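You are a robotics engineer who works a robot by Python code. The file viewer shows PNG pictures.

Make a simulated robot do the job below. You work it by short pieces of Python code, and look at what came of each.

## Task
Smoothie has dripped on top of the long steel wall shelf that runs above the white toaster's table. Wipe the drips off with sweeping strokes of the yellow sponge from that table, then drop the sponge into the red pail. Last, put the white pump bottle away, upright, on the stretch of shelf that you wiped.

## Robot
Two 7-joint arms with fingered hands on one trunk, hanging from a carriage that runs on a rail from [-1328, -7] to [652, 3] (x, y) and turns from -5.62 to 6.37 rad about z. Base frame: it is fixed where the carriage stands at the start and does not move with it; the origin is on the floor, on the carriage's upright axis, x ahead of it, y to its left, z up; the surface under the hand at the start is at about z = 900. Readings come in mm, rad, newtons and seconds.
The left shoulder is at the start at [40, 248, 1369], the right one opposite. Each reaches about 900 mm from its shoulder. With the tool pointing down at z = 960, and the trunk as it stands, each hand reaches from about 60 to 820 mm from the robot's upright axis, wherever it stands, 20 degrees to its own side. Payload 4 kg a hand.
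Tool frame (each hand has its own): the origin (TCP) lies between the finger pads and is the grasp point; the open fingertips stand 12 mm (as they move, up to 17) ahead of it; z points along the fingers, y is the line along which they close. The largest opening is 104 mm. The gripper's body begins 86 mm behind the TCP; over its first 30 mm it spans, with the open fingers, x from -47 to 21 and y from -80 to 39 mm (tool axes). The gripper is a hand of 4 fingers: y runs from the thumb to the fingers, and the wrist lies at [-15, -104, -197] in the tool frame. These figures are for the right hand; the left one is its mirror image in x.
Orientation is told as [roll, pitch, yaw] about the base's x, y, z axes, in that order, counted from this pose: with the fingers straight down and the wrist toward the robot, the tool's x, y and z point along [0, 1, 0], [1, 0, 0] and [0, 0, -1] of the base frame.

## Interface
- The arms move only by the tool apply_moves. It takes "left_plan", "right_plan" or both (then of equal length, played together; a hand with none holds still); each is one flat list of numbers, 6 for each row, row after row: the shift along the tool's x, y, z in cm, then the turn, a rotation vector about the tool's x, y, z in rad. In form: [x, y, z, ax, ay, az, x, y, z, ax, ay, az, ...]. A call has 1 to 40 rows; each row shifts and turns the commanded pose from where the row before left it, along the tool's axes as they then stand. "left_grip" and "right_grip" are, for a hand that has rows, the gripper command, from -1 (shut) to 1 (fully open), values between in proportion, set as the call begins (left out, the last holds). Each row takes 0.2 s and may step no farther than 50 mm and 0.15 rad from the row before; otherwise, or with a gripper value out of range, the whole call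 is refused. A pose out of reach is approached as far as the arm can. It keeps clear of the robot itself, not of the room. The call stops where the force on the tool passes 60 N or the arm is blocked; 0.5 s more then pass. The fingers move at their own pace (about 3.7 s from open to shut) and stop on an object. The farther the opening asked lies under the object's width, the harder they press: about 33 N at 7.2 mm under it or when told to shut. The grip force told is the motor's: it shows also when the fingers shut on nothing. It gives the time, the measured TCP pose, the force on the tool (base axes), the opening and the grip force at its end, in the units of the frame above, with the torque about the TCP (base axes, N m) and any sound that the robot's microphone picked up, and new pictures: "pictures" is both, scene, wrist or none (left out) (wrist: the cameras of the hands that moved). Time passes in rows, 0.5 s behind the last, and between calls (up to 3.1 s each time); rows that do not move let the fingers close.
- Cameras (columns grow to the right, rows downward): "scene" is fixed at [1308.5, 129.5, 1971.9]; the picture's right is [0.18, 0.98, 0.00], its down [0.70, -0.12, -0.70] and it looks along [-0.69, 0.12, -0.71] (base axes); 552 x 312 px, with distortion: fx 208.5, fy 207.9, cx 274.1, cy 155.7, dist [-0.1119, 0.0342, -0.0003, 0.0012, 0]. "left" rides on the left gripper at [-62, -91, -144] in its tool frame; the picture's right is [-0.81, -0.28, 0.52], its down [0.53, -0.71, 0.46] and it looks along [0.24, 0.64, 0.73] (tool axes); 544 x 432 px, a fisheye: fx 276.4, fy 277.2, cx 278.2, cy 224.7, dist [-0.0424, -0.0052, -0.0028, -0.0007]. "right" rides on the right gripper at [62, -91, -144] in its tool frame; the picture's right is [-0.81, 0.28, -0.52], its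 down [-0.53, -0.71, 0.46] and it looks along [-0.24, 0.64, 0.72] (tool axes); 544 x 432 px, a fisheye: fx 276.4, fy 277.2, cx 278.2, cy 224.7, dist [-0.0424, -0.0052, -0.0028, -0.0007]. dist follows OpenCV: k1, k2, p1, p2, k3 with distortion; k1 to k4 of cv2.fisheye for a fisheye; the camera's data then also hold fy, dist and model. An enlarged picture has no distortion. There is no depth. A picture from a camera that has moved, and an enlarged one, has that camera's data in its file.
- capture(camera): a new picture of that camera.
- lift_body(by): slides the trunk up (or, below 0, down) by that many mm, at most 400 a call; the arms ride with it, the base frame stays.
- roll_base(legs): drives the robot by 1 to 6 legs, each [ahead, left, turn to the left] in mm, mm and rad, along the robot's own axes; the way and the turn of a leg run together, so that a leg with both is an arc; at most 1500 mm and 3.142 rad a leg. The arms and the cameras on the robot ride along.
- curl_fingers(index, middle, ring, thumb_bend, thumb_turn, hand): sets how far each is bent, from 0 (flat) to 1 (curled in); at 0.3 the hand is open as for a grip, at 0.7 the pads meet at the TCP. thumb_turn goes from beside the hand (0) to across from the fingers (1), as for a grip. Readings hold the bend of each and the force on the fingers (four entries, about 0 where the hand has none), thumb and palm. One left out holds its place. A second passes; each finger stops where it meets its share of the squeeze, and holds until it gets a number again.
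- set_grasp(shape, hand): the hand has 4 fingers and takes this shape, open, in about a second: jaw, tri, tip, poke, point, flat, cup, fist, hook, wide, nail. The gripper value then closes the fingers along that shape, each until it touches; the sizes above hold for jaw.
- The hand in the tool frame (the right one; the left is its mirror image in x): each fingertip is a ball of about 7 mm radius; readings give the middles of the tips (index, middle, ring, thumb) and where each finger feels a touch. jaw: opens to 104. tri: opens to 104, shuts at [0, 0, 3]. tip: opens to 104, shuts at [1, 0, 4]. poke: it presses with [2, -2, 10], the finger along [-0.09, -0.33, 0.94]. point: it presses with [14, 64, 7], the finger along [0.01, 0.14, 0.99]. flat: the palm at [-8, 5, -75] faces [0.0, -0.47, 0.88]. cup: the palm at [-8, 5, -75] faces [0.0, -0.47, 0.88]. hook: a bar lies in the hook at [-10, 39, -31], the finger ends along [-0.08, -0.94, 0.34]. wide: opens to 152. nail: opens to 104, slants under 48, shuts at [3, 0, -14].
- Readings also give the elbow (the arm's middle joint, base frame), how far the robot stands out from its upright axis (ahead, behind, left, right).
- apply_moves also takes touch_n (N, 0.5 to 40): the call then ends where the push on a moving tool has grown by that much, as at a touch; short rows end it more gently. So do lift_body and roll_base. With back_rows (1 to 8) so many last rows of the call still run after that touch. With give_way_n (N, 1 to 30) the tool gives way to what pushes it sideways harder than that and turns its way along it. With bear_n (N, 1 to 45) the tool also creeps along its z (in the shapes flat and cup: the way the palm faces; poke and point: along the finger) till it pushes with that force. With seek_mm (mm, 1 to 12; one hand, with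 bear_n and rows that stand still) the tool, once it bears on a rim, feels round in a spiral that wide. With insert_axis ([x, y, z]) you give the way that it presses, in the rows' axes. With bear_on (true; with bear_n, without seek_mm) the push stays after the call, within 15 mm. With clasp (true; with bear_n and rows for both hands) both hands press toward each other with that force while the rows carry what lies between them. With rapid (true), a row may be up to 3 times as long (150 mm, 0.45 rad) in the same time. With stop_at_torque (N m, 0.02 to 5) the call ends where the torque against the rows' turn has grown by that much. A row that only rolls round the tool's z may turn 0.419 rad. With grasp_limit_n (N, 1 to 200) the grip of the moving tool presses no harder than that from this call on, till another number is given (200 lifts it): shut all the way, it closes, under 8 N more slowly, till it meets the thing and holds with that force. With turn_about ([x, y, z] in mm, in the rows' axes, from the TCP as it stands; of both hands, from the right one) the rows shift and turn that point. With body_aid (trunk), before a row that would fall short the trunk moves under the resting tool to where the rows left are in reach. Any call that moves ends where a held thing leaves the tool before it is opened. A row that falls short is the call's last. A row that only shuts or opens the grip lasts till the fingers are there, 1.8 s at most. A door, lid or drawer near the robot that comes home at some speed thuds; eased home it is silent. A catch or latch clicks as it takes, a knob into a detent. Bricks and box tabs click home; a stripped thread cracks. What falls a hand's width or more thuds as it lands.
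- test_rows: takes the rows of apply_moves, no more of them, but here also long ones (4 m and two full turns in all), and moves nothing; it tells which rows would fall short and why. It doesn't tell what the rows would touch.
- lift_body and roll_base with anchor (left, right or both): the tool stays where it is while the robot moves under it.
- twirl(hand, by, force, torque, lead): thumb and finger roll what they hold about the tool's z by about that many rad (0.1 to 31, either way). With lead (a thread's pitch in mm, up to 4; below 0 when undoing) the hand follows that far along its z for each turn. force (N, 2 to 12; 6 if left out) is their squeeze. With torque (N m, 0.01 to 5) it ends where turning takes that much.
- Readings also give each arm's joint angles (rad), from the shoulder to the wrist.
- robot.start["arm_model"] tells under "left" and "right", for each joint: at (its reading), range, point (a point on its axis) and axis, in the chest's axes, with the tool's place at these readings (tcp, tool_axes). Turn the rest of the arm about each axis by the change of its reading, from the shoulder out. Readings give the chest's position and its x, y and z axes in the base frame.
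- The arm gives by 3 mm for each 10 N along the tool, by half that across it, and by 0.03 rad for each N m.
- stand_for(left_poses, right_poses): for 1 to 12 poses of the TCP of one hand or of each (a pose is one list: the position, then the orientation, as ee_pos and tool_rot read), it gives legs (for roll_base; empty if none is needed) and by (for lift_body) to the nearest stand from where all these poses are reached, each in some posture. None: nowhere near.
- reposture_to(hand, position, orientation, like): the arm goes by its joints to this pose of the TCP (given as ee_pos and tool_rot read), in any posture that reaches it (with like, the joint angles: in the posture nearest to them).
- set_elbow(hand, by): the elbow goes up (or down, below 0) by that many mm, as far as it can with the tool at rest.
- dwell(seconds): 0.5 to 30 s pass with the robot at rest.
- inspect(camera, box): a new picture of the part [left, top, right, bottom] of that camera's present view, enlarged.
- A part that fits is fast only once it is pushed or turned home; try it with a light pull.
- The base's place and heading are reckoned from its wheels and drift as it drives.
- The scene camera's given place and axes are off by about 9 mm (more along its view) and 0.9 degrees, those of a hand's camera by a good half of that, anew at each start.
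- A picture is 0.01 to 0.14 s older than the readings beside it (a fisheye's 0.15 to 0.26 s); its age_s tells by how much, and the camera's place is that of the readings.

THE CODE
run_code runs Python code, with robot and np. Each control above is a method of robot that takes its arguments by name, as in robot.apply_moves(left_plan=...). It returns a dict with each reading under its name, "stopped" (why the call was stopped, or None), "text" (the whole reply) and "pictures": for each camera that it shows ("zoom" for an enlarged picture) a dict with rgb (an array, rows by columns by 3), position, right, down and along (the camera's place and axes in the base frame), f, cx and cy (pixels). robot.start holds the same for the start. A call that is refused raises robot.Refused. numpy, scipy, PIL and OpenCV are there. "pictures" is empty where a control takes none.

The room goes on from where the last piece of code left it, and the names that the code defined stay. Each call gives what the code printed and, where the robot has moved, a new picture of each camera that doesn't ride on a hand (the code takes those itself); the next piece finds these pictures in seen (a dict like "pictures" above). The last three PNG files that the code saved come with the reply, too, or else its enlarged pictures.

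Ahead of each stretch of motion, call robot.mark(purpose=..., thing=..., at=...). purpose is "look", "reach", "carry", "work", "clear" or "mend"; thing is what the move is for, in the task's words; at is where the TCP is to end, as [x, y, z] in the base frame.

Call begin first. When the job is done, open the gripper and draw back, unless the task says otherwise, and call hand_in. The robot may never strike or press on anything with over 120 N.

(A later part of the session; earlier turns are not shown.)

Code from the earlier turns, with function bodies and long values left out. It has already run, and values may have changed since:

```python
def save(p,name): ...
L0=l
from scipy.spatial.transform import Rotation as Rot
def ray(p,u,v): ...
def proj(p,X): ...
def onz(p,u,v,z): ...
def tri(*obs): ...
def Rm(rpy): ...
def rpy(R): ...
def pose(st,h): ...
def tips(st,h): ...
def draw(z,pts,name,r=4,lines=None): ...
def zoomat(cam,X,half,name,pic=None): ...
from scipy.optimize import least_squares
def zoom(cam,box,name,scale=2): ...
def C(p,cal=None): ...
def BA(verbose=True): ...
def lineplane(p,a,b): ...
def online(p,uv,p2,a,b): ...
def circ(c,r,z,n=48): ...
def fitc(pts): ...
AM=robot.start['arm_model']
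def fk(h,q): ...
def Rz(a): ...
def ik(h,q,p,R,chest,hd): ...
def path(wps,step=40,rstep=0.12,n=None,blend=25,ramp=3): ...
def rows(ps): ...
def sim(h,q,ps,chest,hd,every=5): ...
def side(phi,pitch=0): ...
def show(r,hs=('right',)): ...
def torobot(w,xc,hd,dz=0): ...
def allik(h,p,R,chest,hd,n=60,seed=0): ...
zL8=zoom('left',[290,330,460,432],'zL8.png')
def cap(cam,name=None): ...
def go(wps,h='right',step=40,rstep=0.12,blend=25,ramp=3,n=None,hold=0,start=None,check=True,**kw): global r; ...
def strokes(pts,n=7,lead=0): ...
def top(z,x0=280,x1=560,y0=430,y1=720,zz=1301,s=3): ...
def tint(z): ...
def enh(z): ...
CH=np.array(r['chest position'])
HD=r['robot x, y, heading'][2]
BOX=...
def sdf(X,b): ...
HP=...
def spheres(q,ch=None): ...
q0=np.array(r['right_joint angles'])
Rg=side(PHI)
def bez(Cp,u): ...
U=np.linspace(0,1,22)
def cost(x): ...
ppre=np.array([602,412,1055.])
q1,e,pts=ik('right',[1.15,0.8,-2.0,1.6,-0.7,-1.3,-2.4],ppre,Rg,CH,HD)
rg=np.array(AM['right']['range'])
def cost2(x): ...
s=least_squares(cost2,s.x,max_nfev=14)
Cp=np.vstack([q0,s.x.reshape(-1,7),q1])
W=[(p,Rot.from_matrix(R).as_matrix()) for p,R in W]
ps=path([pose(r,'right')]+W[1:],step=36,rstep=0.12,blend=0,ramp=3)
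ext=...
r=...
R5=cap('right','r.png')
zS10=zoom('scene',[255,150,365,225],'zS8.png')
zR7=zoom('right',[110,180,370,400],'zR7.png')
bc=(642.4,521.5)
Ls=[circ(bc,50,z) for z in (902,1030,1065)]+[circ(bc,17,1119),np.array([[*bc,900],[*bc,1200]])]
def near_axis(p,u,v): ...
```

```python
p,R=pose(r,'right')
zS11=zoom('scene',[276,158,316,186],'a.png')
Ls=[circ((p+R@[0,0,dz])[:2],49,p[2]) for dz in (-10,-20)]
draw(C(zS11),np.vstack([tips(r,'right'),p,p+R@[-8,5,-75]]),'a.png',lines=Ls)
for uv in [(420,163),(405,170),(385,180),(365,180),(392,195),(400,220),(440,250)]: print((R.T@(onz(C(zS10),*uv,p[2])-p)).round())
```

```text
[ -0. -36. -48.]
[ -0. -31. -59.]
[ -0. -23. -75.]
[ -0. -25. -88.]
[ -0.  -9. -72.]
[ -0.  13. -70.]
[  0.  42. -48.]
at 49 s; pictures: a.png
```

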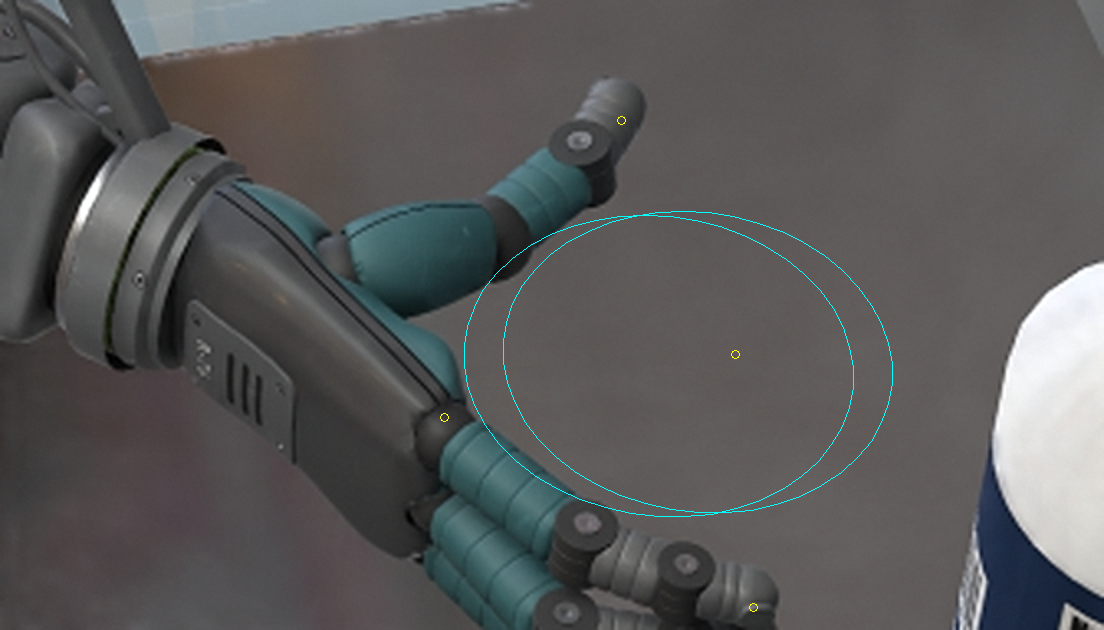

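```python
pg=np.array([*bc,1022.])+Rg@np.array([0,0,12.])
robot.mark(purpose='reach',thing='white pump bottle',at=[float(x) for x in pg])
ok=go([(pg+Rg@np.array([8,0,-72.]),Rg),(pg,Rg)],step=22,blend=14)
zS11=zoom('scene',[292,160,352,202],'a.png')
R6=cap('right','b.png'); R6['scale']=2
if ok and not r['stopped'] and np.linalg.norm(r['right_contact_force'])<4:
    r=robot.apply_moves(right_plan=[0.]*6*2,right_grip=-1); show(r)
    zS12=zoom('scene',[292,160,352,202],'a.png')
    R7=cap('right','r.png'); R7['scale']=2
```

```text
stopped: None t 51.1 base [72.2, 1.2, 1.069] chest [72.7, 1.2, 1366.6]
   right_ee_pos [643.1, 533.3, 1022.7]
   right_tool_rot [1.572, 0.001, -0.071]
   right_contact_force [-0.4, -0.1, -0.3]
   right_wrist_torque [0.0, 0.0, 0.0]
   right_gripper_width 151.2
   right_grip_force 0.1
   right_shape wide
   right_bend [0.14, 0.16, 0.13, 0.0, 1.0]
   right_finger forces [0.0, 0.0, 0.1, 0.0, 0.0, 0.0]
   right_fingertips [[6.1, 82.2, -14.1], [-11.2, 83.0, -13.2], [-27.3, 84.4, -17.8], [-0.3, -83.0, -14.6]]
   right_joint angles [0.927, 0.579, -1.567, 1.169, -0.764, -1.011, -2.513]
   right_elbow [552.7, 42.3, 1198.2]
   right joints allow a turn about the tool's z of [1.571, -1.047]
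   trunk travel left (down, up) [-490.0, 273.0]
   stands out [774.0, 94.0, 360.0, 468.0]
stopped: None t 53.8 base [72.2, 1.2, 1.069] chest [72.9, 1.0, 1366.6]
   right_ee_pos [642.9, 533.9, 1023.6]
   right_tool_rot [1.574, -0.004, -0.076]
   right_contact_force [0.9, -0.7, -0.1]
   right_mean force [0.92, -0.24, 0.06]
   right_wrist_torque [0.08, -0.22, -0.2]
   right_gripper_width 98.8
   right_grip_force 32.6
   right_shape wide
   right_bend [0.32, 0.33, 0.32, 0.37, 0.97]
   right_finger forces [22.8, 11.6, 7.8, 0.0, 39.6, 0.1]
   right_fingertips [[6.0, 59.8, 1.5], [-10.8, 55.3, 3.2], [-27.1, 57.1, -0.6], [0.1, -53.0, 2.8]]
   right_touch [[6.9, 51.1, -21.6], [-10.6, 51.3, 3.3], [-27.9, 52.8, -4.6], [1.6, -44.9, -20.4]]
   right_joint angles [0.925, 0.578, -1.567, 1.169, -0.766, -1.019, -2.515]
   right_elbow [555.2, 47.8, 1193.4]
   right joints allow a turn about the tool's z of [1.571, -1.047]
   trunk travel left (down, up) [-490.0, 273.0]
   stands out [777.0, 94.0, 360.0, 468.0]
at 54 s; pictures: scene, b.png, a.png, r.png
```

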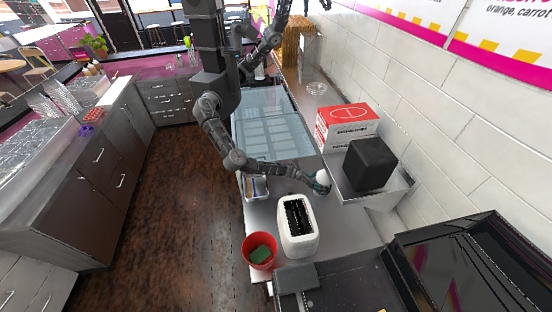

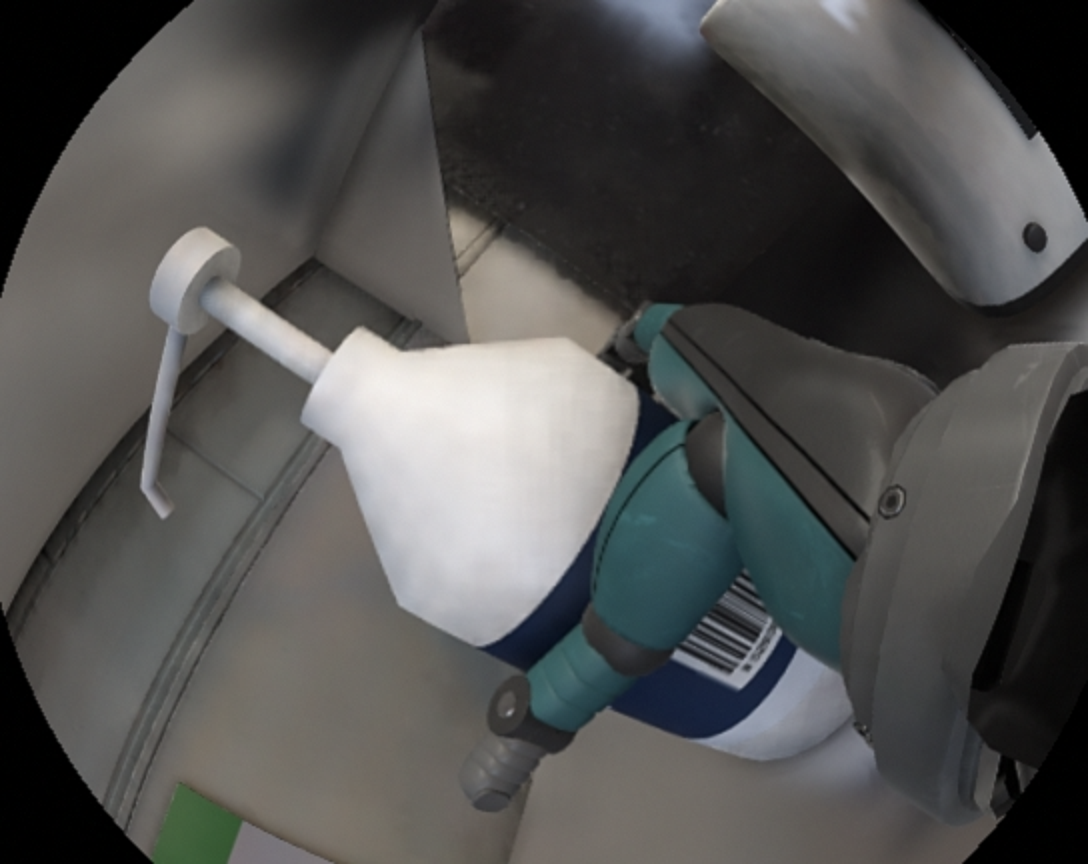

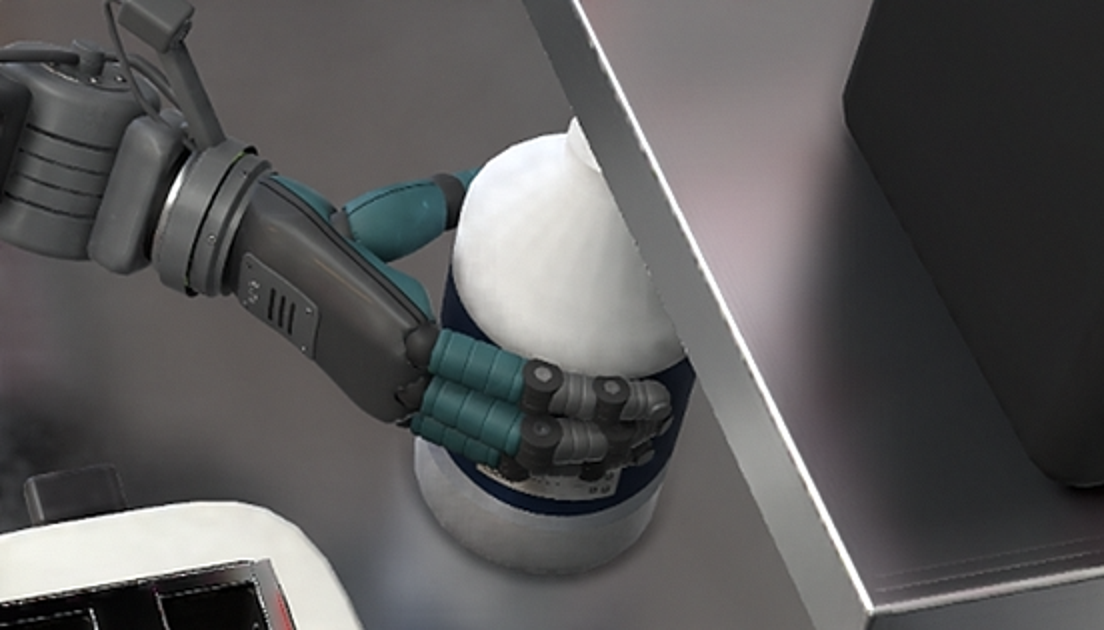

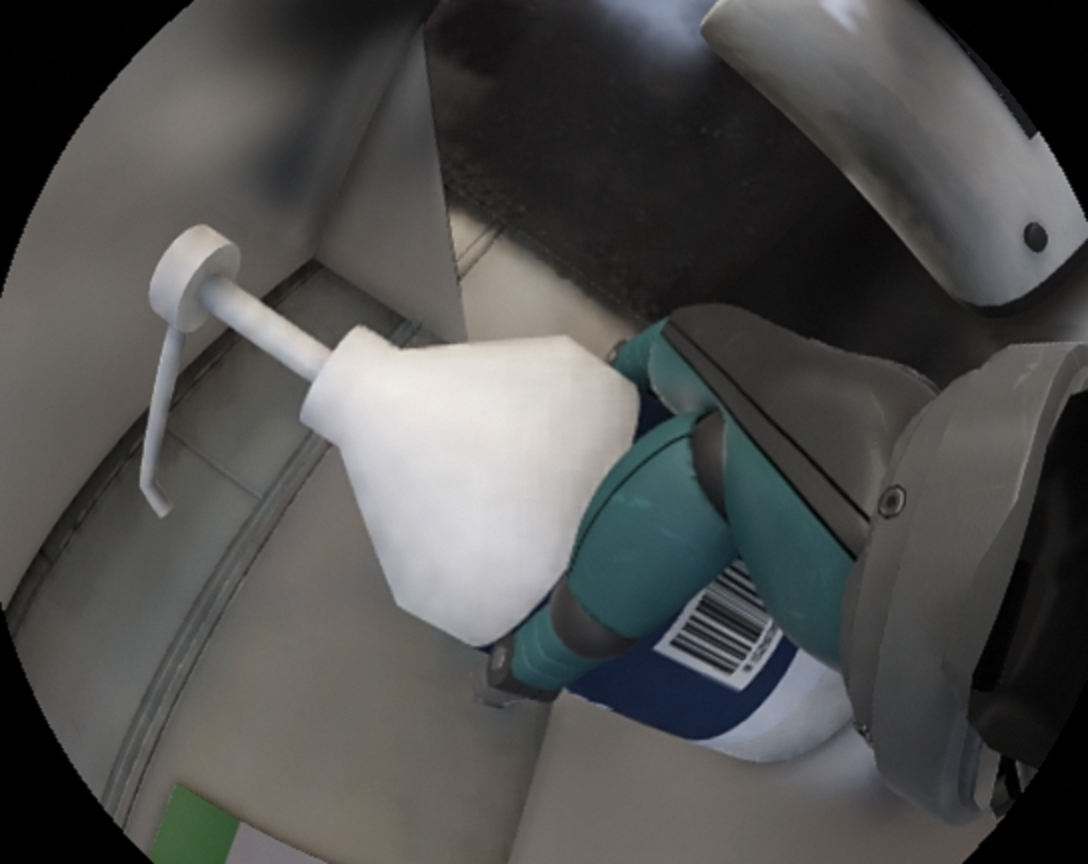

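```python
sp=tri((C(R5),233,552),(C(R6),147,485)); print('spout',sp, 'head',tri((C(R5),284,443),(C(R6),205,288)))
o,d=ray(C(R5),200,242); print('shelf lower lip',o+d*(441-o[1])/d[1]); o,d=ray(C(R5),200,175); print('shelf upper',o+d*(441-o[1])/d[1])
pG,RG=pose(r,'right'); spT=RG.T@(sp[0]-pG); bT=RG.T@(np.array([*bc,902])-pG); print(spT,bT)
robot.mark(purpose='carry',thing='white pump bottle',at=[412,560,1422])
go([(pg+[0,0,12],Rg),(pg+[-4,-10,28],Rg)],step=10,blend=4,hold=2,ramp=2)
R8=cap('right','r.png'); R8['scale']=2
zS12=zoom('scene',[292,160,352,202],'a.png')
```

```text
spout (array([ 611.5,  620.7, 1175.9]), [1.9, 1.9]) head (array([ 642.2,  519.3, 1168.1]), [0.5, 0.5])
shelf lower lip [ 653.852  441.    1249.9  ]
shelf upper [ 694.212  441.    1293.998]
[152.18  -37.29   84.653] [-121.56    -0.043  -12.792]
stopped: None t 55.9 base [72.2, 1.2, 1.069] chest [72.9, 1.7, 1366.7]
   right_ee_pos [638.1, 524.3, 1049.9]
   right_tool_rot [1.57, 0.01, -0.065]
   right_contact_force [0.5, -0.3, -14.4]
   right_mean force [0.15, -0.24, -14.9]
   right_wrist_torque [0.17, 0.03, 0.02]
   right_gripper_width 97.5
   right_grip_force 33.0
   right_shape wide
   right_bend [0.33, 0.34, 0.33, 0.39, 0.99]
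   right_finger forces [21.3, 10.9, 7.3, 0.0, 39.2, 0.0]
   right_fingertips [[4.7, 58.1, 1.1], [-13.2, 53.7, 3.2], [-29.3, 56.0, 0.1], [-3.2, -53.2, 1.9]]
   right_touch [[5.6, 52.1, -19.3], [-13.2, 49.6, 2.9], [-29.3, 51.9, -4.8], [-1.5, -46.1, -18.1]]
   right_joint angles [0.944, 0.658, -1.55, 1.312, -0.714, -1.03, -2.59]
   right_elbow [568.0, 30.0, 1205.6]
   right joints allow a turn about the tool's z of [1.571, -1.745]
   trunk travel left (down, up) [-490.0, 273.0]
   stands out [768.0, 94.0, 360.0, 492.0]
at 56 s; pictures: scene, r.png, a.png
```

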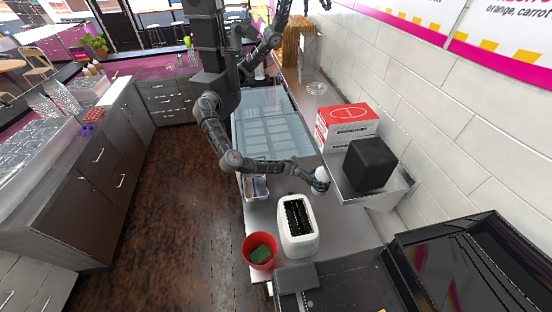

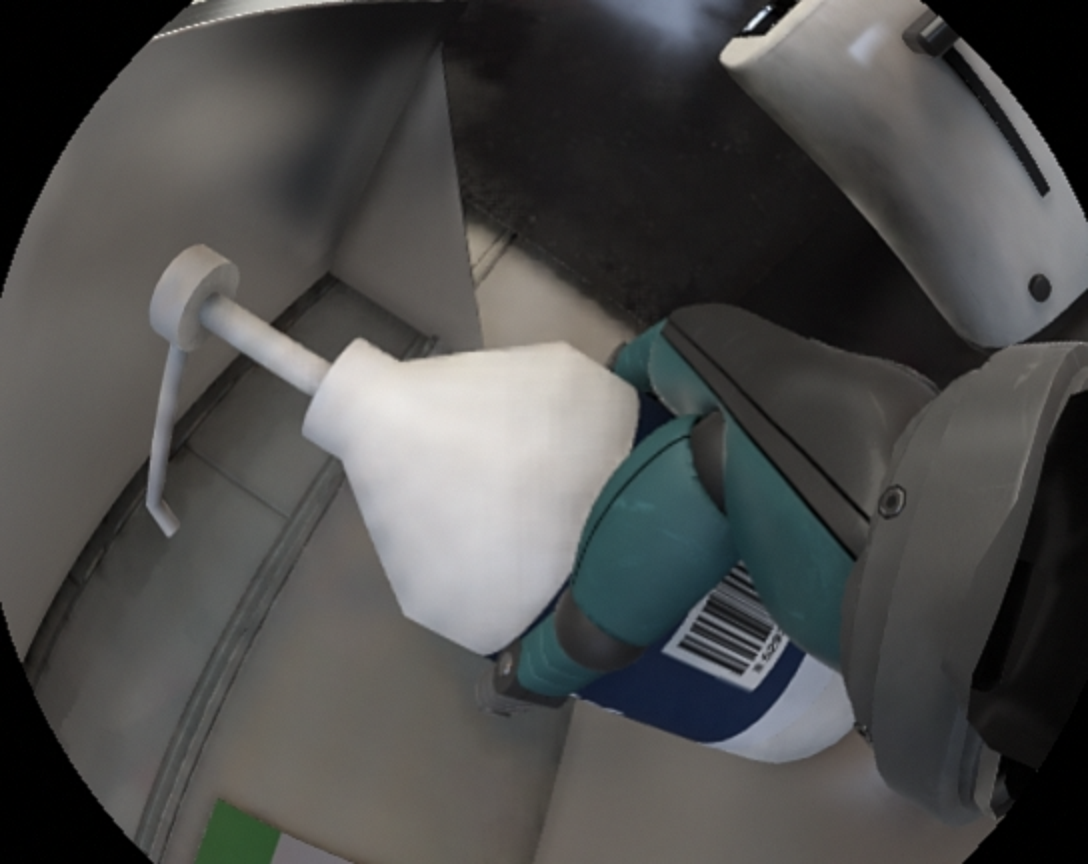

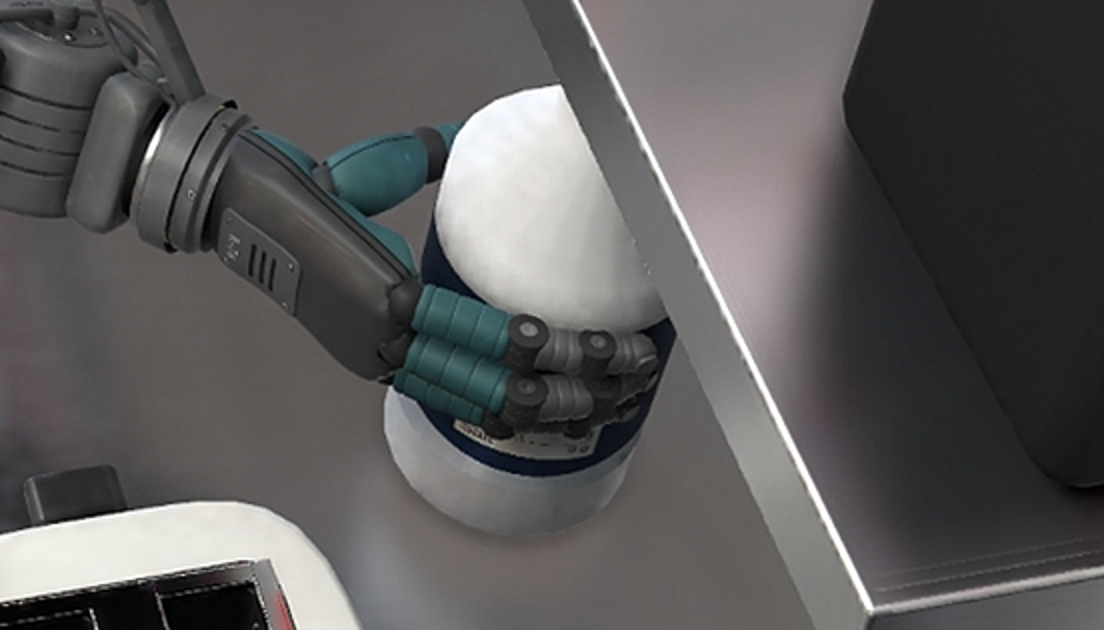

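```python
def tcp_for(c,z,phi): return (np.array([c[0],c[1],z])+side(phi)@np.array([0,0,12.]),side(phi))
wps=[tcp_for((590,420),1052,1.68),tcp_for((568,318),1060,1.98),tcp_for((560,322),1250,2.0),tcp_for((520,358),1462,1.97),tcp_for((455,440),1465,1.93),tcp_for((410,549),1448,1.88)]
ps=path([pose(r,'right')]+wps,step=28,rstep=0.1,blend=16,ramp=4); print(len(ps))
BP=np.array([[156,0,-12,18],[152,-37,85,7],[152,-20,40,7]]+[[x,49*np.cos(a),-12+49*np.sin(a),0] for x in (-124,-80,-40,0,38) for a in np.linspace(0,6.28,16)])
q=np.array(r['right_joint angles'])
for p,R in ps:
    X=np.vstack([BP,HP])[:,:3]@R.T+p; rad=np.vstack([BP,HP])[:,3]
    d={k:(sdf(X,b)-rad).min() for k,b in {**BOX,'shelf':([-900,439,1250],[950,745,1302])}.items() if k not in('bottle','table')}; k=min(d,key=d.get)
    q,e,pts=ik('right',q,p,R,CH,HD)
    print(p.round(),k,round(d[k]),q.round(2),pts[3].round(),round(e,3))
print(robot.test_rows(right_plan=rows(ps))['text'])
```

```text
35
[ 638.  524. 1050.] shelf 26 [ 0.94  0.65 -1.55  1.31 -0.72 -1.03 -2.58] [ 569.   29. 1206.] 0.0
[ 635.  518. 1050.] shelf 26 [ 0.94  0.68 -1.56  1.34 -0.73 -1.03 -2.58] [ 573.   23. 1207.] 0.0
[ 628.  506. 1050.] shelf 26 [ 0.93  0.72 -1.56  1.4  -0.74 -1.04 -2.58] [ 579.   11. 1209.] 0.0
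[ 619.  488. 1051.] shelf 25 [ 0.92  0.77 -1.58  1.48 -0.77 -1.04 -2.57] [ 586.   -6. 1213.] 0.0
[ 606.  464. 1051.] shelf 25 [ 0.9   0.85 -1.6   1.58 -0.82 -1.05 -2.55] [ 595.  -28. 1219.] 0.0
[ 594.  440. 1052.] shelf 25 [ 0.88  0.92 -1.62  1.67 -0.87 -1.05 -2.53] [ 602.  -50. 1226.] 0.0
[ 585.  415. 1053.] pan 33 [ 0.87  1.   -1.64  1.75 -0.94 -1.02 -2.48] [ 608.  -73. 1236.] 0.0
[ 578.  388. 1055.] pan 35 [ 0.86  1.08 -1.67  1.81 -1.04 -0.97 -2.4 ] [ 613.  -97. 1249.] 0.0
[ 571.  362. 1058.] shelf 34 [ 0.86  1.16 -1.69  1.86 -1.16 -0.93 -2.32] [ 617. -120. 1263.] 0.0
[ 566.  339. 1063.] shelf 42 [ 0.85  1.24 -1.71  1.9  -1.26 -0.89 -2.23] [ 618. -140. 1277.] 0.0
[ 563.  330. 1081.] shelf 42 [ 0.87  1.3  -1.71  1.96 -1.29 -0.85 -2.22] [ 619. -155. 1290.] 0.0
[ 561.  330. 1107.] shelf 39 [ 0.9   1.35 -1.69  2.03 -1.24 -0.81 -2.26] [ 619. -166. 1303.] 0.0
[ 560.  331. 1135.] shelf 39 [ 0.94  1.4  -1.67  2.1  -1.19 -0.77 -2.3 ] [ 618. -176. 1315.] 0.0
[ 559.  331. 1162.] shelf 40 [ 0.97  1.44 -1.64  2.15 -1.12 -0.73 -2.35] [ 617. -187. 1326.] 0.0
[ 558.  332. 1189.] shelf 53 [ 1.01  1.49 -1.62  2.21 -1.05 -0.69 -2.4 ] [ 615. -196. 1336.] 0.0
[ 556.  332. 1216.] shelf 69 [ 1.05  1.53 -1.58  2.26 -0.96 -0.64 -2.45] [ 612. -205. 1345.] 0.0
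[ 555.  333. 1243.] shelf 68 [ 1.09  1.56 -1.55  2.3  -0.85 -0.6  -2.53] [ 609. -213. 1353.] 0.0
[ 551.  336. 1270.] shelf 65 [ 1.13  1.58 -1.51  2.34 -0.71 -0.58 -2.63] [ 608. -217. 1358.] 0.0
[ 546.  341. 1296.] shelf 60 [ 1.17  1.58 -1.47  2.37 -0.55 -0.57 -2.75] [ 607. -217. 1361.] 0.0
[ 541.  345. 1323.] shelf 56 [ 1.21  1.58 -1.42  2.39 -0.38 -0.57 -2.87] [ 608. -216. 1363.] 0.0
[ 536.  350. 1349.] shelf 51 [ 1.26  1.57 -1.38  2.41 -0.21 -0.58 -3.  ] [ 610. -213. 1364.] 0.0
[ 532.  354. 1375.] shelf 47 [ 1.37  1.55 -1.4   2.42 -0.05 -0.6  -3.  ] [ 612. -208. 1366.] 0.113
[ 527.  359. 1402.] shelf 42 [ 1.7   1.53 -1.64  2.42  0.1  -0.63 -3.  ] [ 615. -200. 1372.] 0.203
[ 522.  363. 1428.] shelf 38 [ 2.35  1.48 -2.21  2.41  0.2  -0.65 -3.  ] [ 616. -193. 1393.] 0.212
[ 515.  370. 1451.] gloves 39 [ 2.79  1.35 -2.57  2.4   0.22 -0.66 -3.  ] [ 610. -187. 1442.] 0.117
[ 503.  385. 1462.] gloves 26 [ 2.75  1.23 -2.55  2.38  0.22 -0.71 -2.97] [ 607. -166. 1475.] 0.0
[ 486.  406. 1463.] gloves 20 [ 2.68  1.1  -2.49  2.35  0.2  -0.78 -2.87] [ 602. -136. 1504.] 0.0
[ 470.  427. 1464.] gloves 24 [ 2.61  0.98 -2.43  2.31  0.2  -0.84 -2.79] [ 594. -104. 1526.] 0.0
[ 454.  449. 1464.] gloves 31 [ 2.56  0.87 -2.37  2.27  0.22 -0.89 -2.74] [ 585.  -73. 1543.] 0.0
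[ 442.  473. 1462.] shelf 36 [ 2.5   0.78 -2.33  2.21  0.23 -0.93 -2.7 ] [ 575.  -42. 1554.] 0.0
[ 432.  498. 1458.] shelf 32 [ 2.45  0.68 -2.3   2.14  0.24 -0.96 -2.67] [ 563.  -12. 1560.] 0.0
[ 422.  523. 1454.] shelf 28 [ 2.4   0.6  -2.28  2.06  0.26 -0.98 -2.65] [ 551.   17. 1563.] 0.0
[ 414.  542. 1451.] shelf 25 [ 2.37  0.53 -2.26  2.    0.28 -0.99 -2.64] [ 541.   37. 1563.] 0.0
[ 409.  554. 1449.] shelf 23 [ 2.35  0.49 -2.25  1.96  0.29 -1.   -2.63] [ 535.   50. 1563.] 0.0
[ 406.  560. 1448.] shelf 22 [ 2.34  0.47 -2.24  1.94  0.29 -1.   -2.63] [ 531.   56. 1562.] 0.0
every row is in reach
right fingertips at the last pose, as now bent (base frame): [[461.0, 579.0, 1453.0], [456.0, 581.0, 1435.0], [460.0, 578.0, 1419.0], [355.0, 546.0, 1446.0]]
at 56 s; pictures: scene
```

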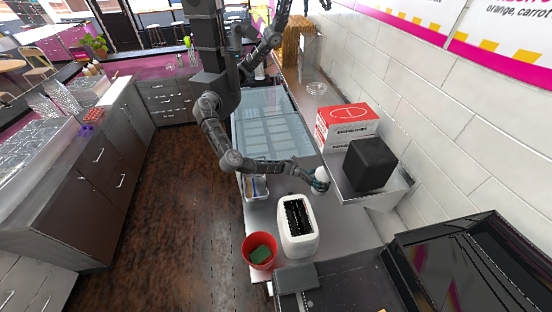

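```python
Lx=dict(L0); Lx.update({k:zL8[k] for k in('position','right','down','along')}); o,d=ray(C(Lx),38,135); print('ceiling corner',o+d*(745-o[1])/d[1])
robot.mark(purpose='carry',thing='white pump bottle',at=[406,560,1423])
go([tcp_for((590,420),1050,1.68),tcp_for((560,322),1058,1.96),tcp_for((556,320),1090,1.97)],step=28,rstep=0.1,blend=14,ramp=4)
R9=cap('right','r.png'); R9['scale']=2
zS12=zoom('scene',[235,115,365,205],'a.png')
zL13=zoom('left',[420,250,530,370],'b.png')
p,R=pose(r,'right'); print('spout',p+R@spT)
```

```text
ceiling corner [2205.127  745.    2694.227]
stopped: None t 58.7 base [72.2, 1.2, 1.069] chest [73.0, 1.9, 1367.2]
   right_ee_pos [551.6, 330.9, 1090.3]
   right_tool_rot [1.57, 0.002, 0.398]
   right_contact_force [0.4, 0.2, -14.6]
   right_wrist_torque [0.17, 0.07, 0.01]
   right_gripper_width 97.4
   right_grip_force 33.2
   right_shape wide
   right_bend [0.33, 0.34, 0.33, 0.39, 0.99]
   right_finger forces [19.3, 11.2, 8.5, 0.0, 38.9, 0.1]
   right_fingertips [[3.5, 57.5, 2.1], [-13.2, 53.7, 3.2], [-28.6, 54.6, 0.0], [-1.6, -53.7, 1.8]]
   right_touch [[6.1, 52.1, -19.9], [-12.8, 50.0, 3.2], [-28.3, 51.9, -4.0], [0.5, -46.1, -19.6]]
   right_joint angles [0.864, 1.314, -1.689, 2.016, -1.23, -0.859, -2.288]
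   right_elbow [620.7, -160.2, 1290.7]
   right joints allow a turn about the tool's z of [0.873, -2.094]
   trunk travel left (down, up) [-490.0, 273.0]
   stands out [603.0, 94.0, 361.0, 625.0]
spout [ 484.648  394.713 1242.487]
at 59 s; pictures: scene, r.png, a.png, b.png
```

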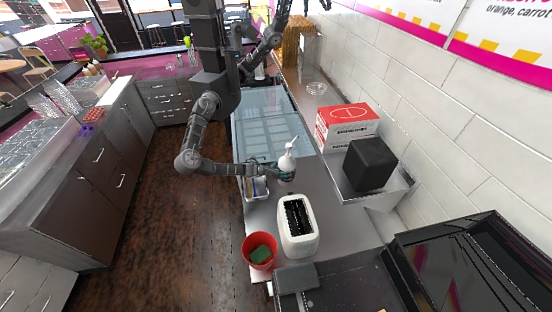

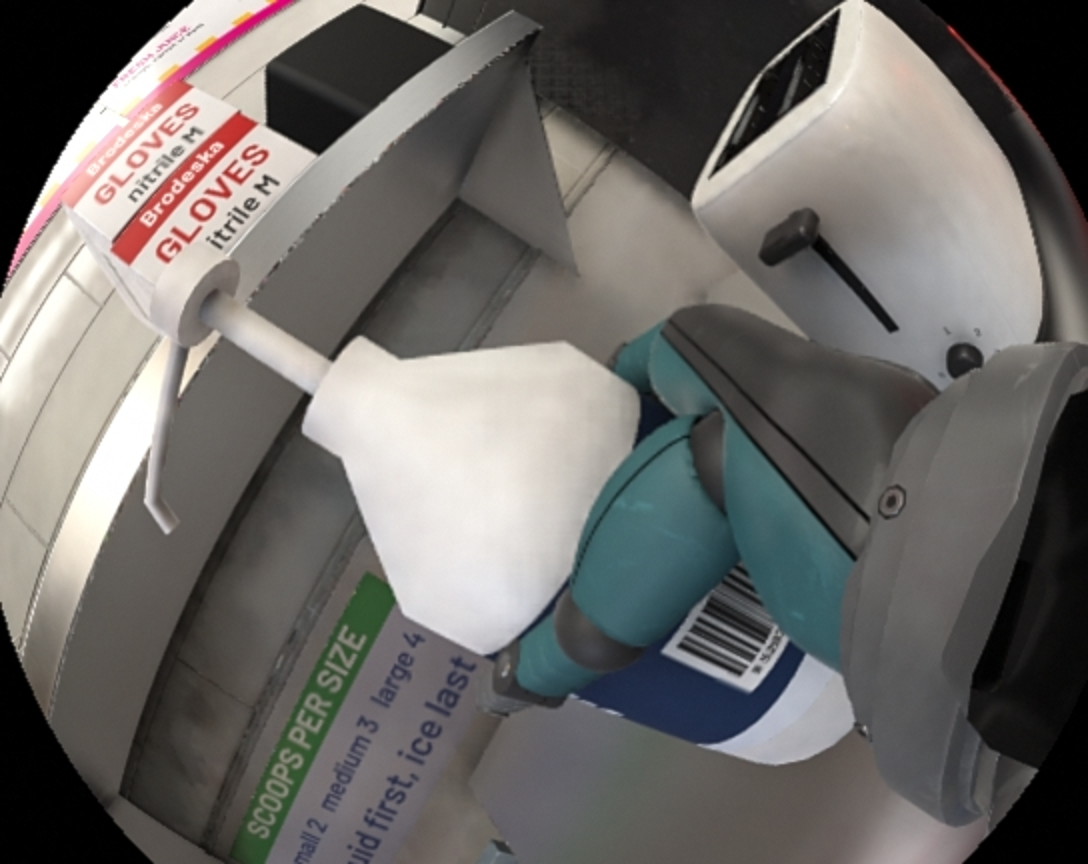

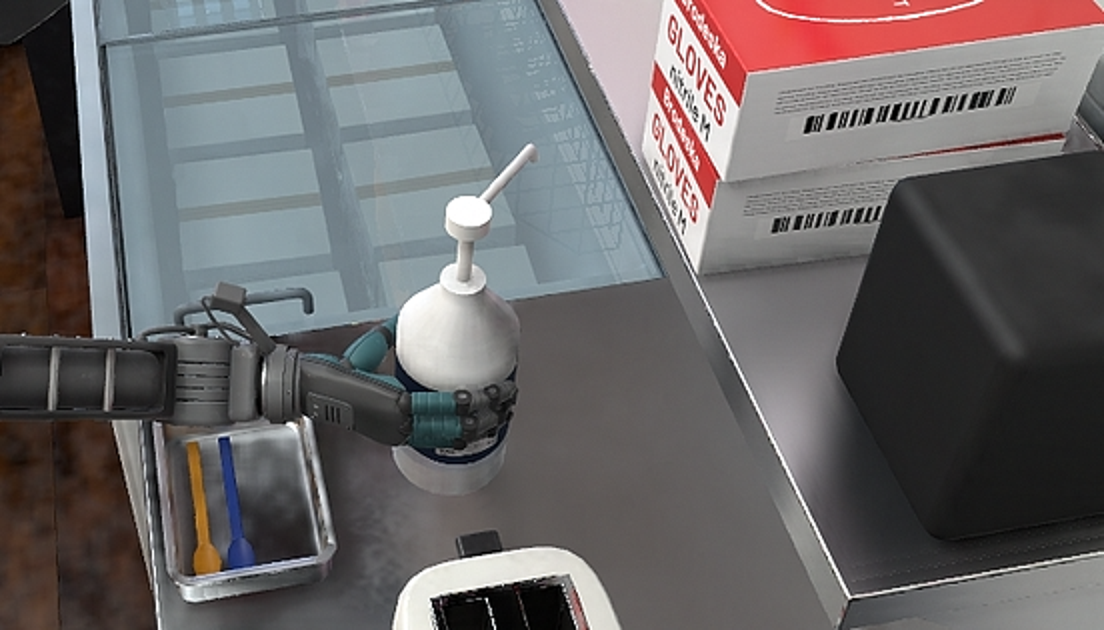

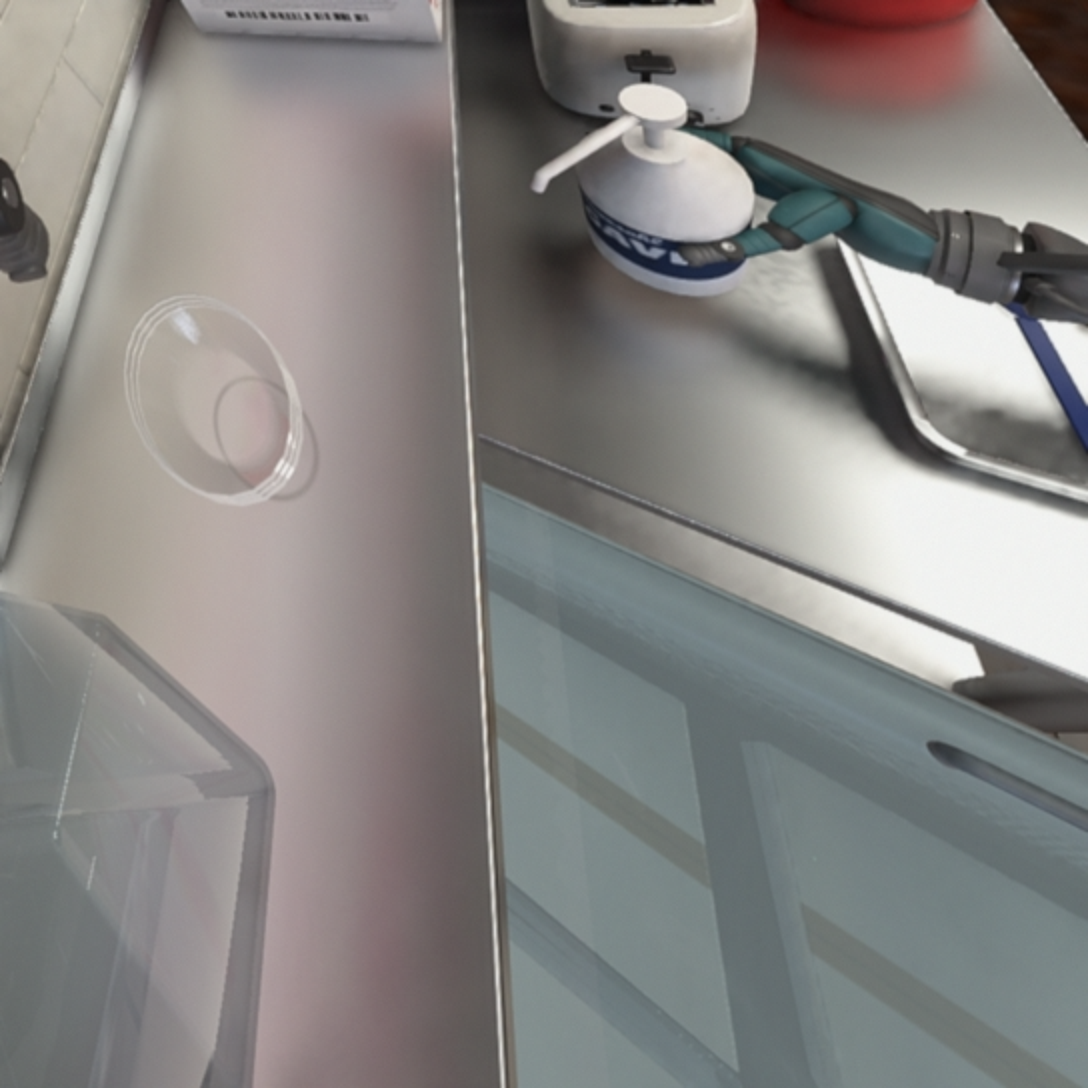

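```python
print('spout',tri((C(zS12),531,148),(C(zL13),540,177),(C(R9),153,497)))
print('head',tri((C(zS12),469,212),(C(zL13),652,102)),'neck',tri((C(zS12),463,278),(C(zL13),654,143)))
robot.mark(purpose='carry',thing='white pump bottle',at=[406,560,1423])
r=robot.lift_body(by=250); show(r)
if not r['stopped']:
    go([tcp_for((505,335),1452,1.96),tcp_for((448,430),1465,1.93),tcp_for((410,549),1445,1.88)],step=28,rstep=0.1,blend=18,ramp=4,hold=2)
R10=cap('right','r.png'); R10['scale']=2
zS13=zoom('scene',[250,45,380,135],'a.png')
zL14=zoom('left',[380,250,490,400],'b.png')
```

```text
spout (array([ 481.3,  396.4, 1237.3]), [1.6, 2.1, 3.0])
head (array([ 554.5,  327.6, 1249.3]), [0.4, 0.4]) neck (array([ 555.4,  325.1, 1180.6]), [0.1, 0.1])
stopped: None t 62.2 base [72.2, 1.2, 1.069] chest [73.4, 0.1, 1618.2]
   right_ee_pos [551.0, 330.2, 1339.4]
   right_tool_rot [1.568, 0.0, 0.399]
   right_contact_force [-1.2, 0.2, -15.3]
   right_wrist_torque [0.15, 0.07, 0.0]
   right_gripper_width 97.4
   right_grip_force 32.9
   right_shape wide
   right_bend [0.33, 0.34, 0.33, 0.38, 0.99]
   right_finger forces [16.2, 11.5, 9.0, 0.0, 37.0, 0.1]
   right_fingertips [[3.5, 57.5, 2.1], [-13.0, 53.9, 5.1], [-29.7, 55.2, 0.9], [-1.6, -53.7, 1.8]]
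   right_touch [[6.1, 51.4, -20.3], [-13.0, 49.9, 2.8], [-30.1, 51.8, -4.4], [-0.1, -46.1, -19.1]]
   right_joint angles [0.906, 1.309, -1.738, 2.011, -1.23, -0.871, -2.283]
   right_elbow [622.7, -157.4, 1543.8]
   trunk travel left (down, up) [-740.0, 23.0]
   stands out [603.0, 94.0, 362.0, 625.0]
stopped: None t 65.9 base [72.2, 1.2, 1.069] chest [73.4, -0.3, 1617.3]
   right_ee_pos [406.6, 561.3, 1446.8]
   right_tool_rot [1.567, -0.003, 0.313]
   right_contact_force [0.1, -0.1, -15.3]
   right_mean force [0.06, -0.03, -15.22]
   right_wrist_torque [0.15, 0.06, 0.03]
   right_gripper_width 98.2
   right_grip_force 32.6
   right_shape wide
   right_bend [0.33, 0.34, 0.33, 0.39, 0.99]
   right_finger forces [15.0, 11.3, 8.8, 0.0, 35.6, 0.0]
   right_fingertips [[3.3, 56.7, 0.8], [-13.0, 53.9, 5.1], [-29.7, 55.2, 0.9], [-1.6, -53.7, 1.8]]
   right_touch [[5.4, 52.1, -20.0], [-13.0, 49.8, 2.1], [-29.3, 51.0, -4.5], [-0.2, -46.7, -20.8]]
   right_joint angles [1.3, 0.6, -1.759, 1.805, -0.447, -1.121, -2.841]
   right_elbow [584.2, 81.3, 1537.8]
   right joints allow a turn about the tool's z of [1.92, -1.222]
   trunk travel left (down, up) [-740.0, 23.0]
   stands out [704.0, 94.0, 361.0, 477.0]
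at 66 s; pictures: scene, r.png, a.png, b.png
```

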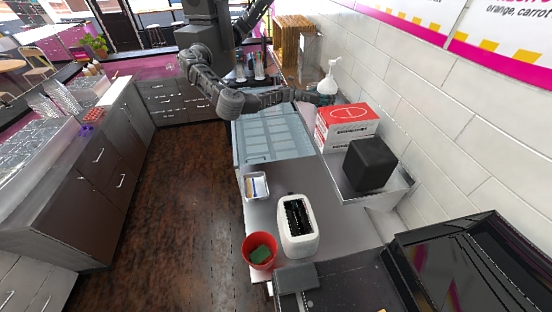

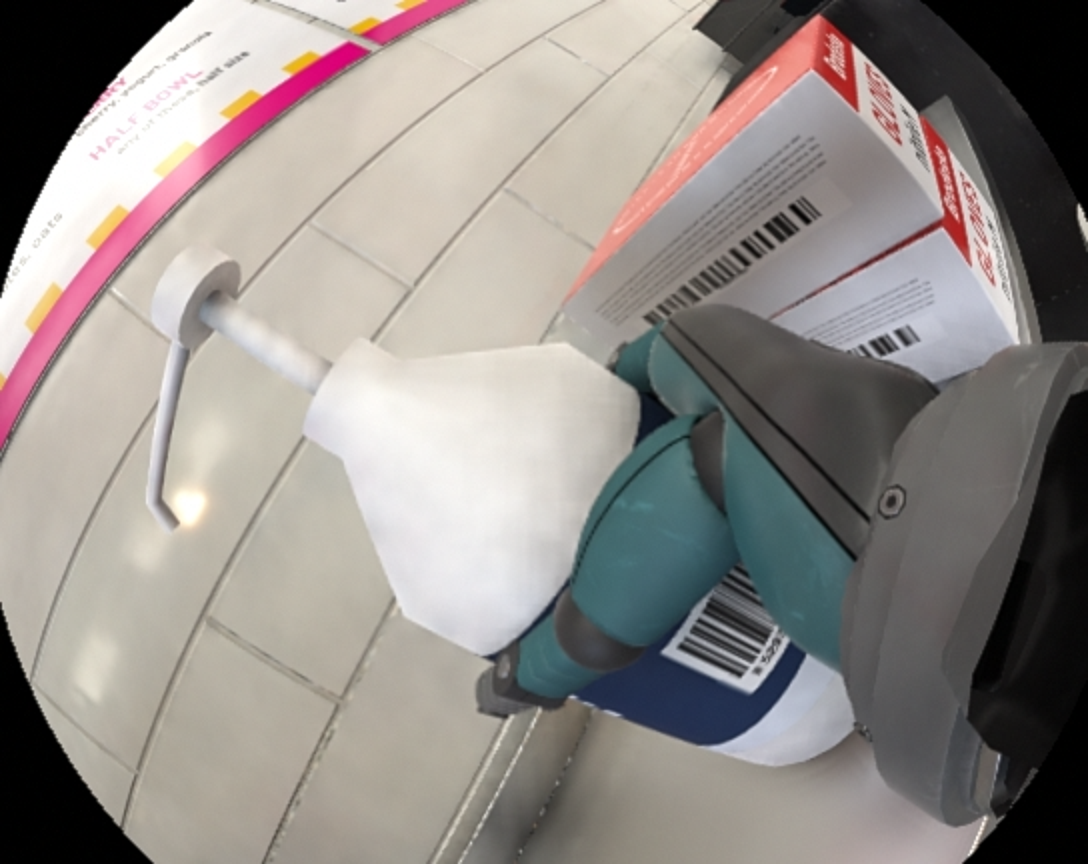

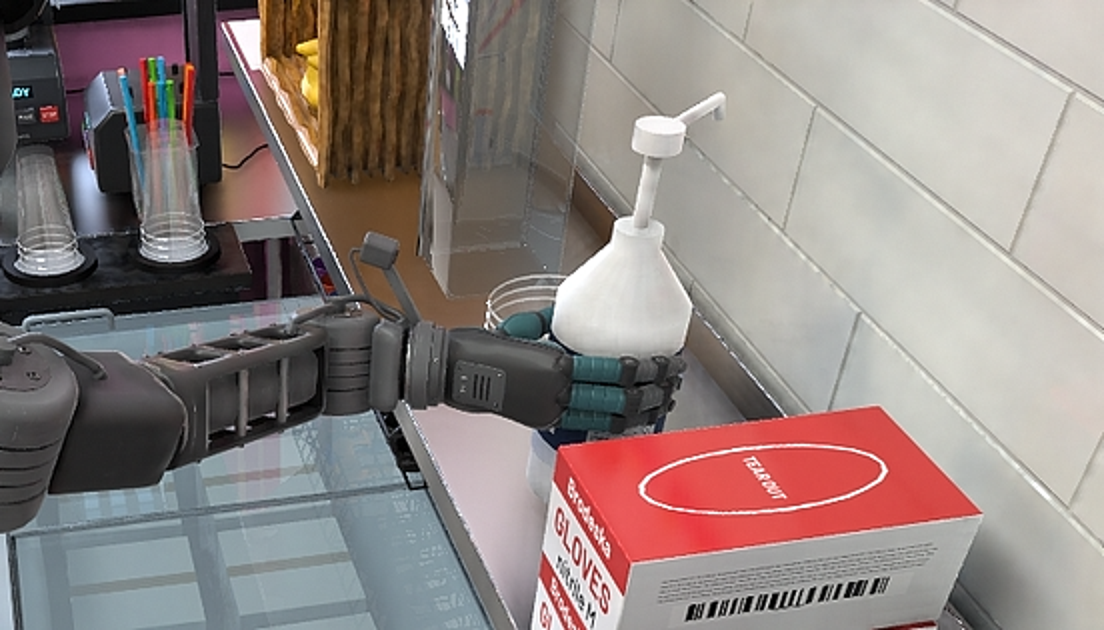

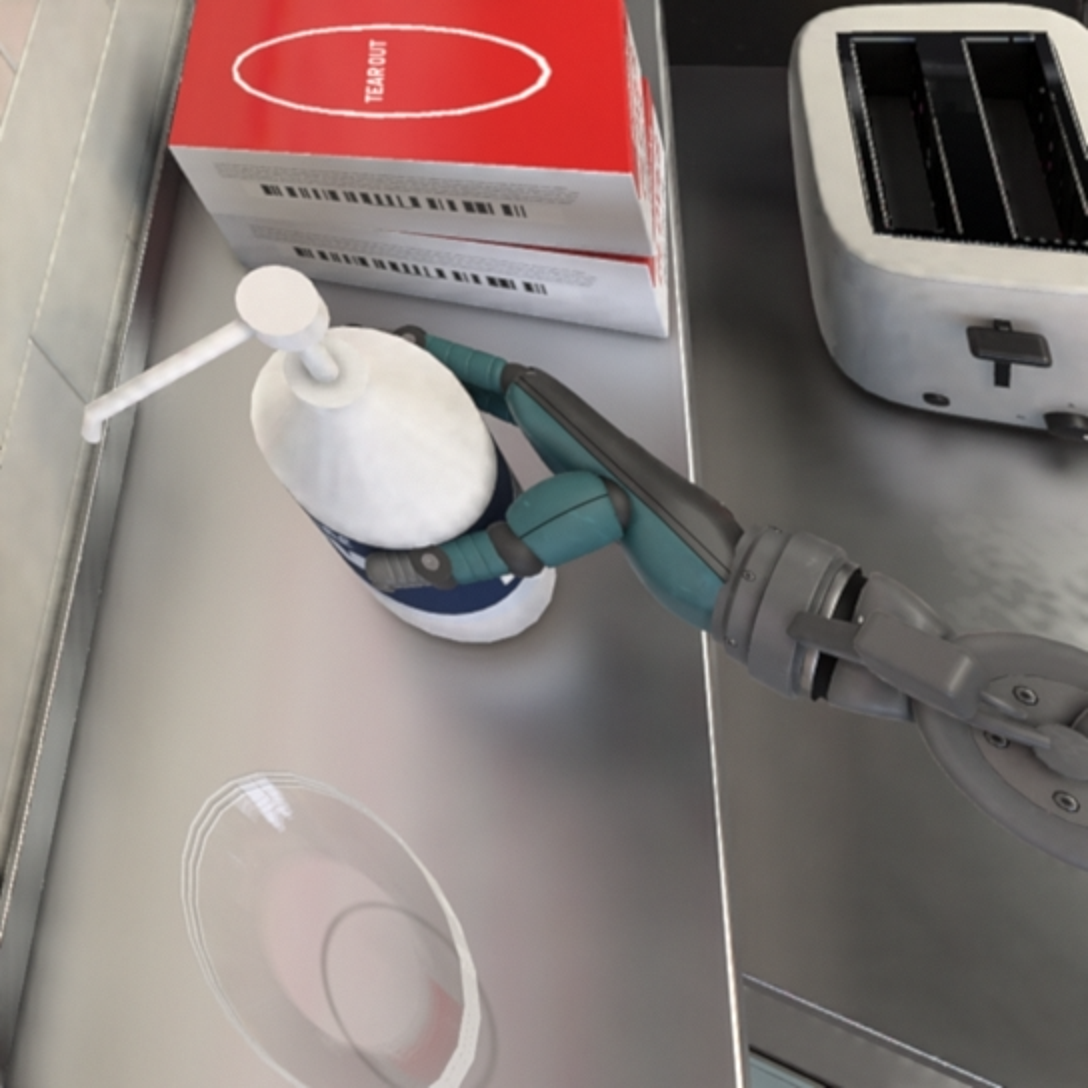

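```python
print('head',tri((C(zS13),660,125),(C(zL14),278,299)),'neck',tri((C(zS13),639,226),(C(zL14),324,368)))
p,R=pose(r,'right'); Rl=side(1.88,-0.03)
ps=path([(p,R),(np.array([p[0],p[1],1430.]),Rl)],n=4,ramp=1,blend=0)+[(np.array([p[0],p[1],z]),Rl) for z in np.arange(1428,1412,-1.5)]
robot.mark(purpose='carry',thing='white pump bottle',at=[406,561,1422])
r=robot.apply_moves(right_plan=rows(ps),touch_n=11); show(r)
zL14=zoom('left',[380,250,490,400],'b.png')
```

```text
head (array([ 407.6,  557.3, 1604.3]), [0.6, 0.6]) neck (array([ 408.6,  555.2, 1534.9]), [0.1, 0.1])
stopped: stopped in row 10 (right hand): the force on the tool changed by as much as was asked; the commanded pose now lies on the row's line, as far along as the tool got t 68.5 base [72.2, 1.2, 1.069] chest [73.6, -0.2, 1617.3]
   right_ee_pos [407.3, 560.2, 1427.0]
   right_tool_rot [1.602, -0.001, 0.303]
   right_contact_force [-0.1, -1.7, -10.2]
   right_wrist_torque [0.19, -0.01, -0.02]
   right_gripper_width 98.1
   right_grip_force 33.3
   right_shape wide
   right_bend [0.33, 0.34, 0.34, 0.39, 0.98]
   right_finger forces [14.2, 11.1, 10.7, 0.0, 35.8, 0.0]
   right_fingertips [[4.7, 58.1, 0.1], [-12.0, 53.2, 5.2], [-29.7, 55.2, 0.9], [-1.1, -54.5, 2.7]]
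   right_touch [[7.0, 49.9, -21.0], [-12.3, 48.3, 4.1], [-29.3, 51.0, -3.4], [0.6, -46.8, -20.8]]
   right_joint angles [1.251, 0.581, -1.768, 1.759, -0.525, -1.134, -2.775]
   right_elbow [575.5, 82.9, 1520.4]
   right joints allow a turn about the tool's z of [1.92, -1.222]
   trunk travel left (down, up) [-739.0, 24.0]
   stands out [704.0, 94.0, 361.0, 472.0]
   stopped in row 10 (right hand) the force on the tool changed by as much as was asked; the commanded pose now lies on the row's line, as far along as the tool got
at 68 s; pictures: scene, b.png
```

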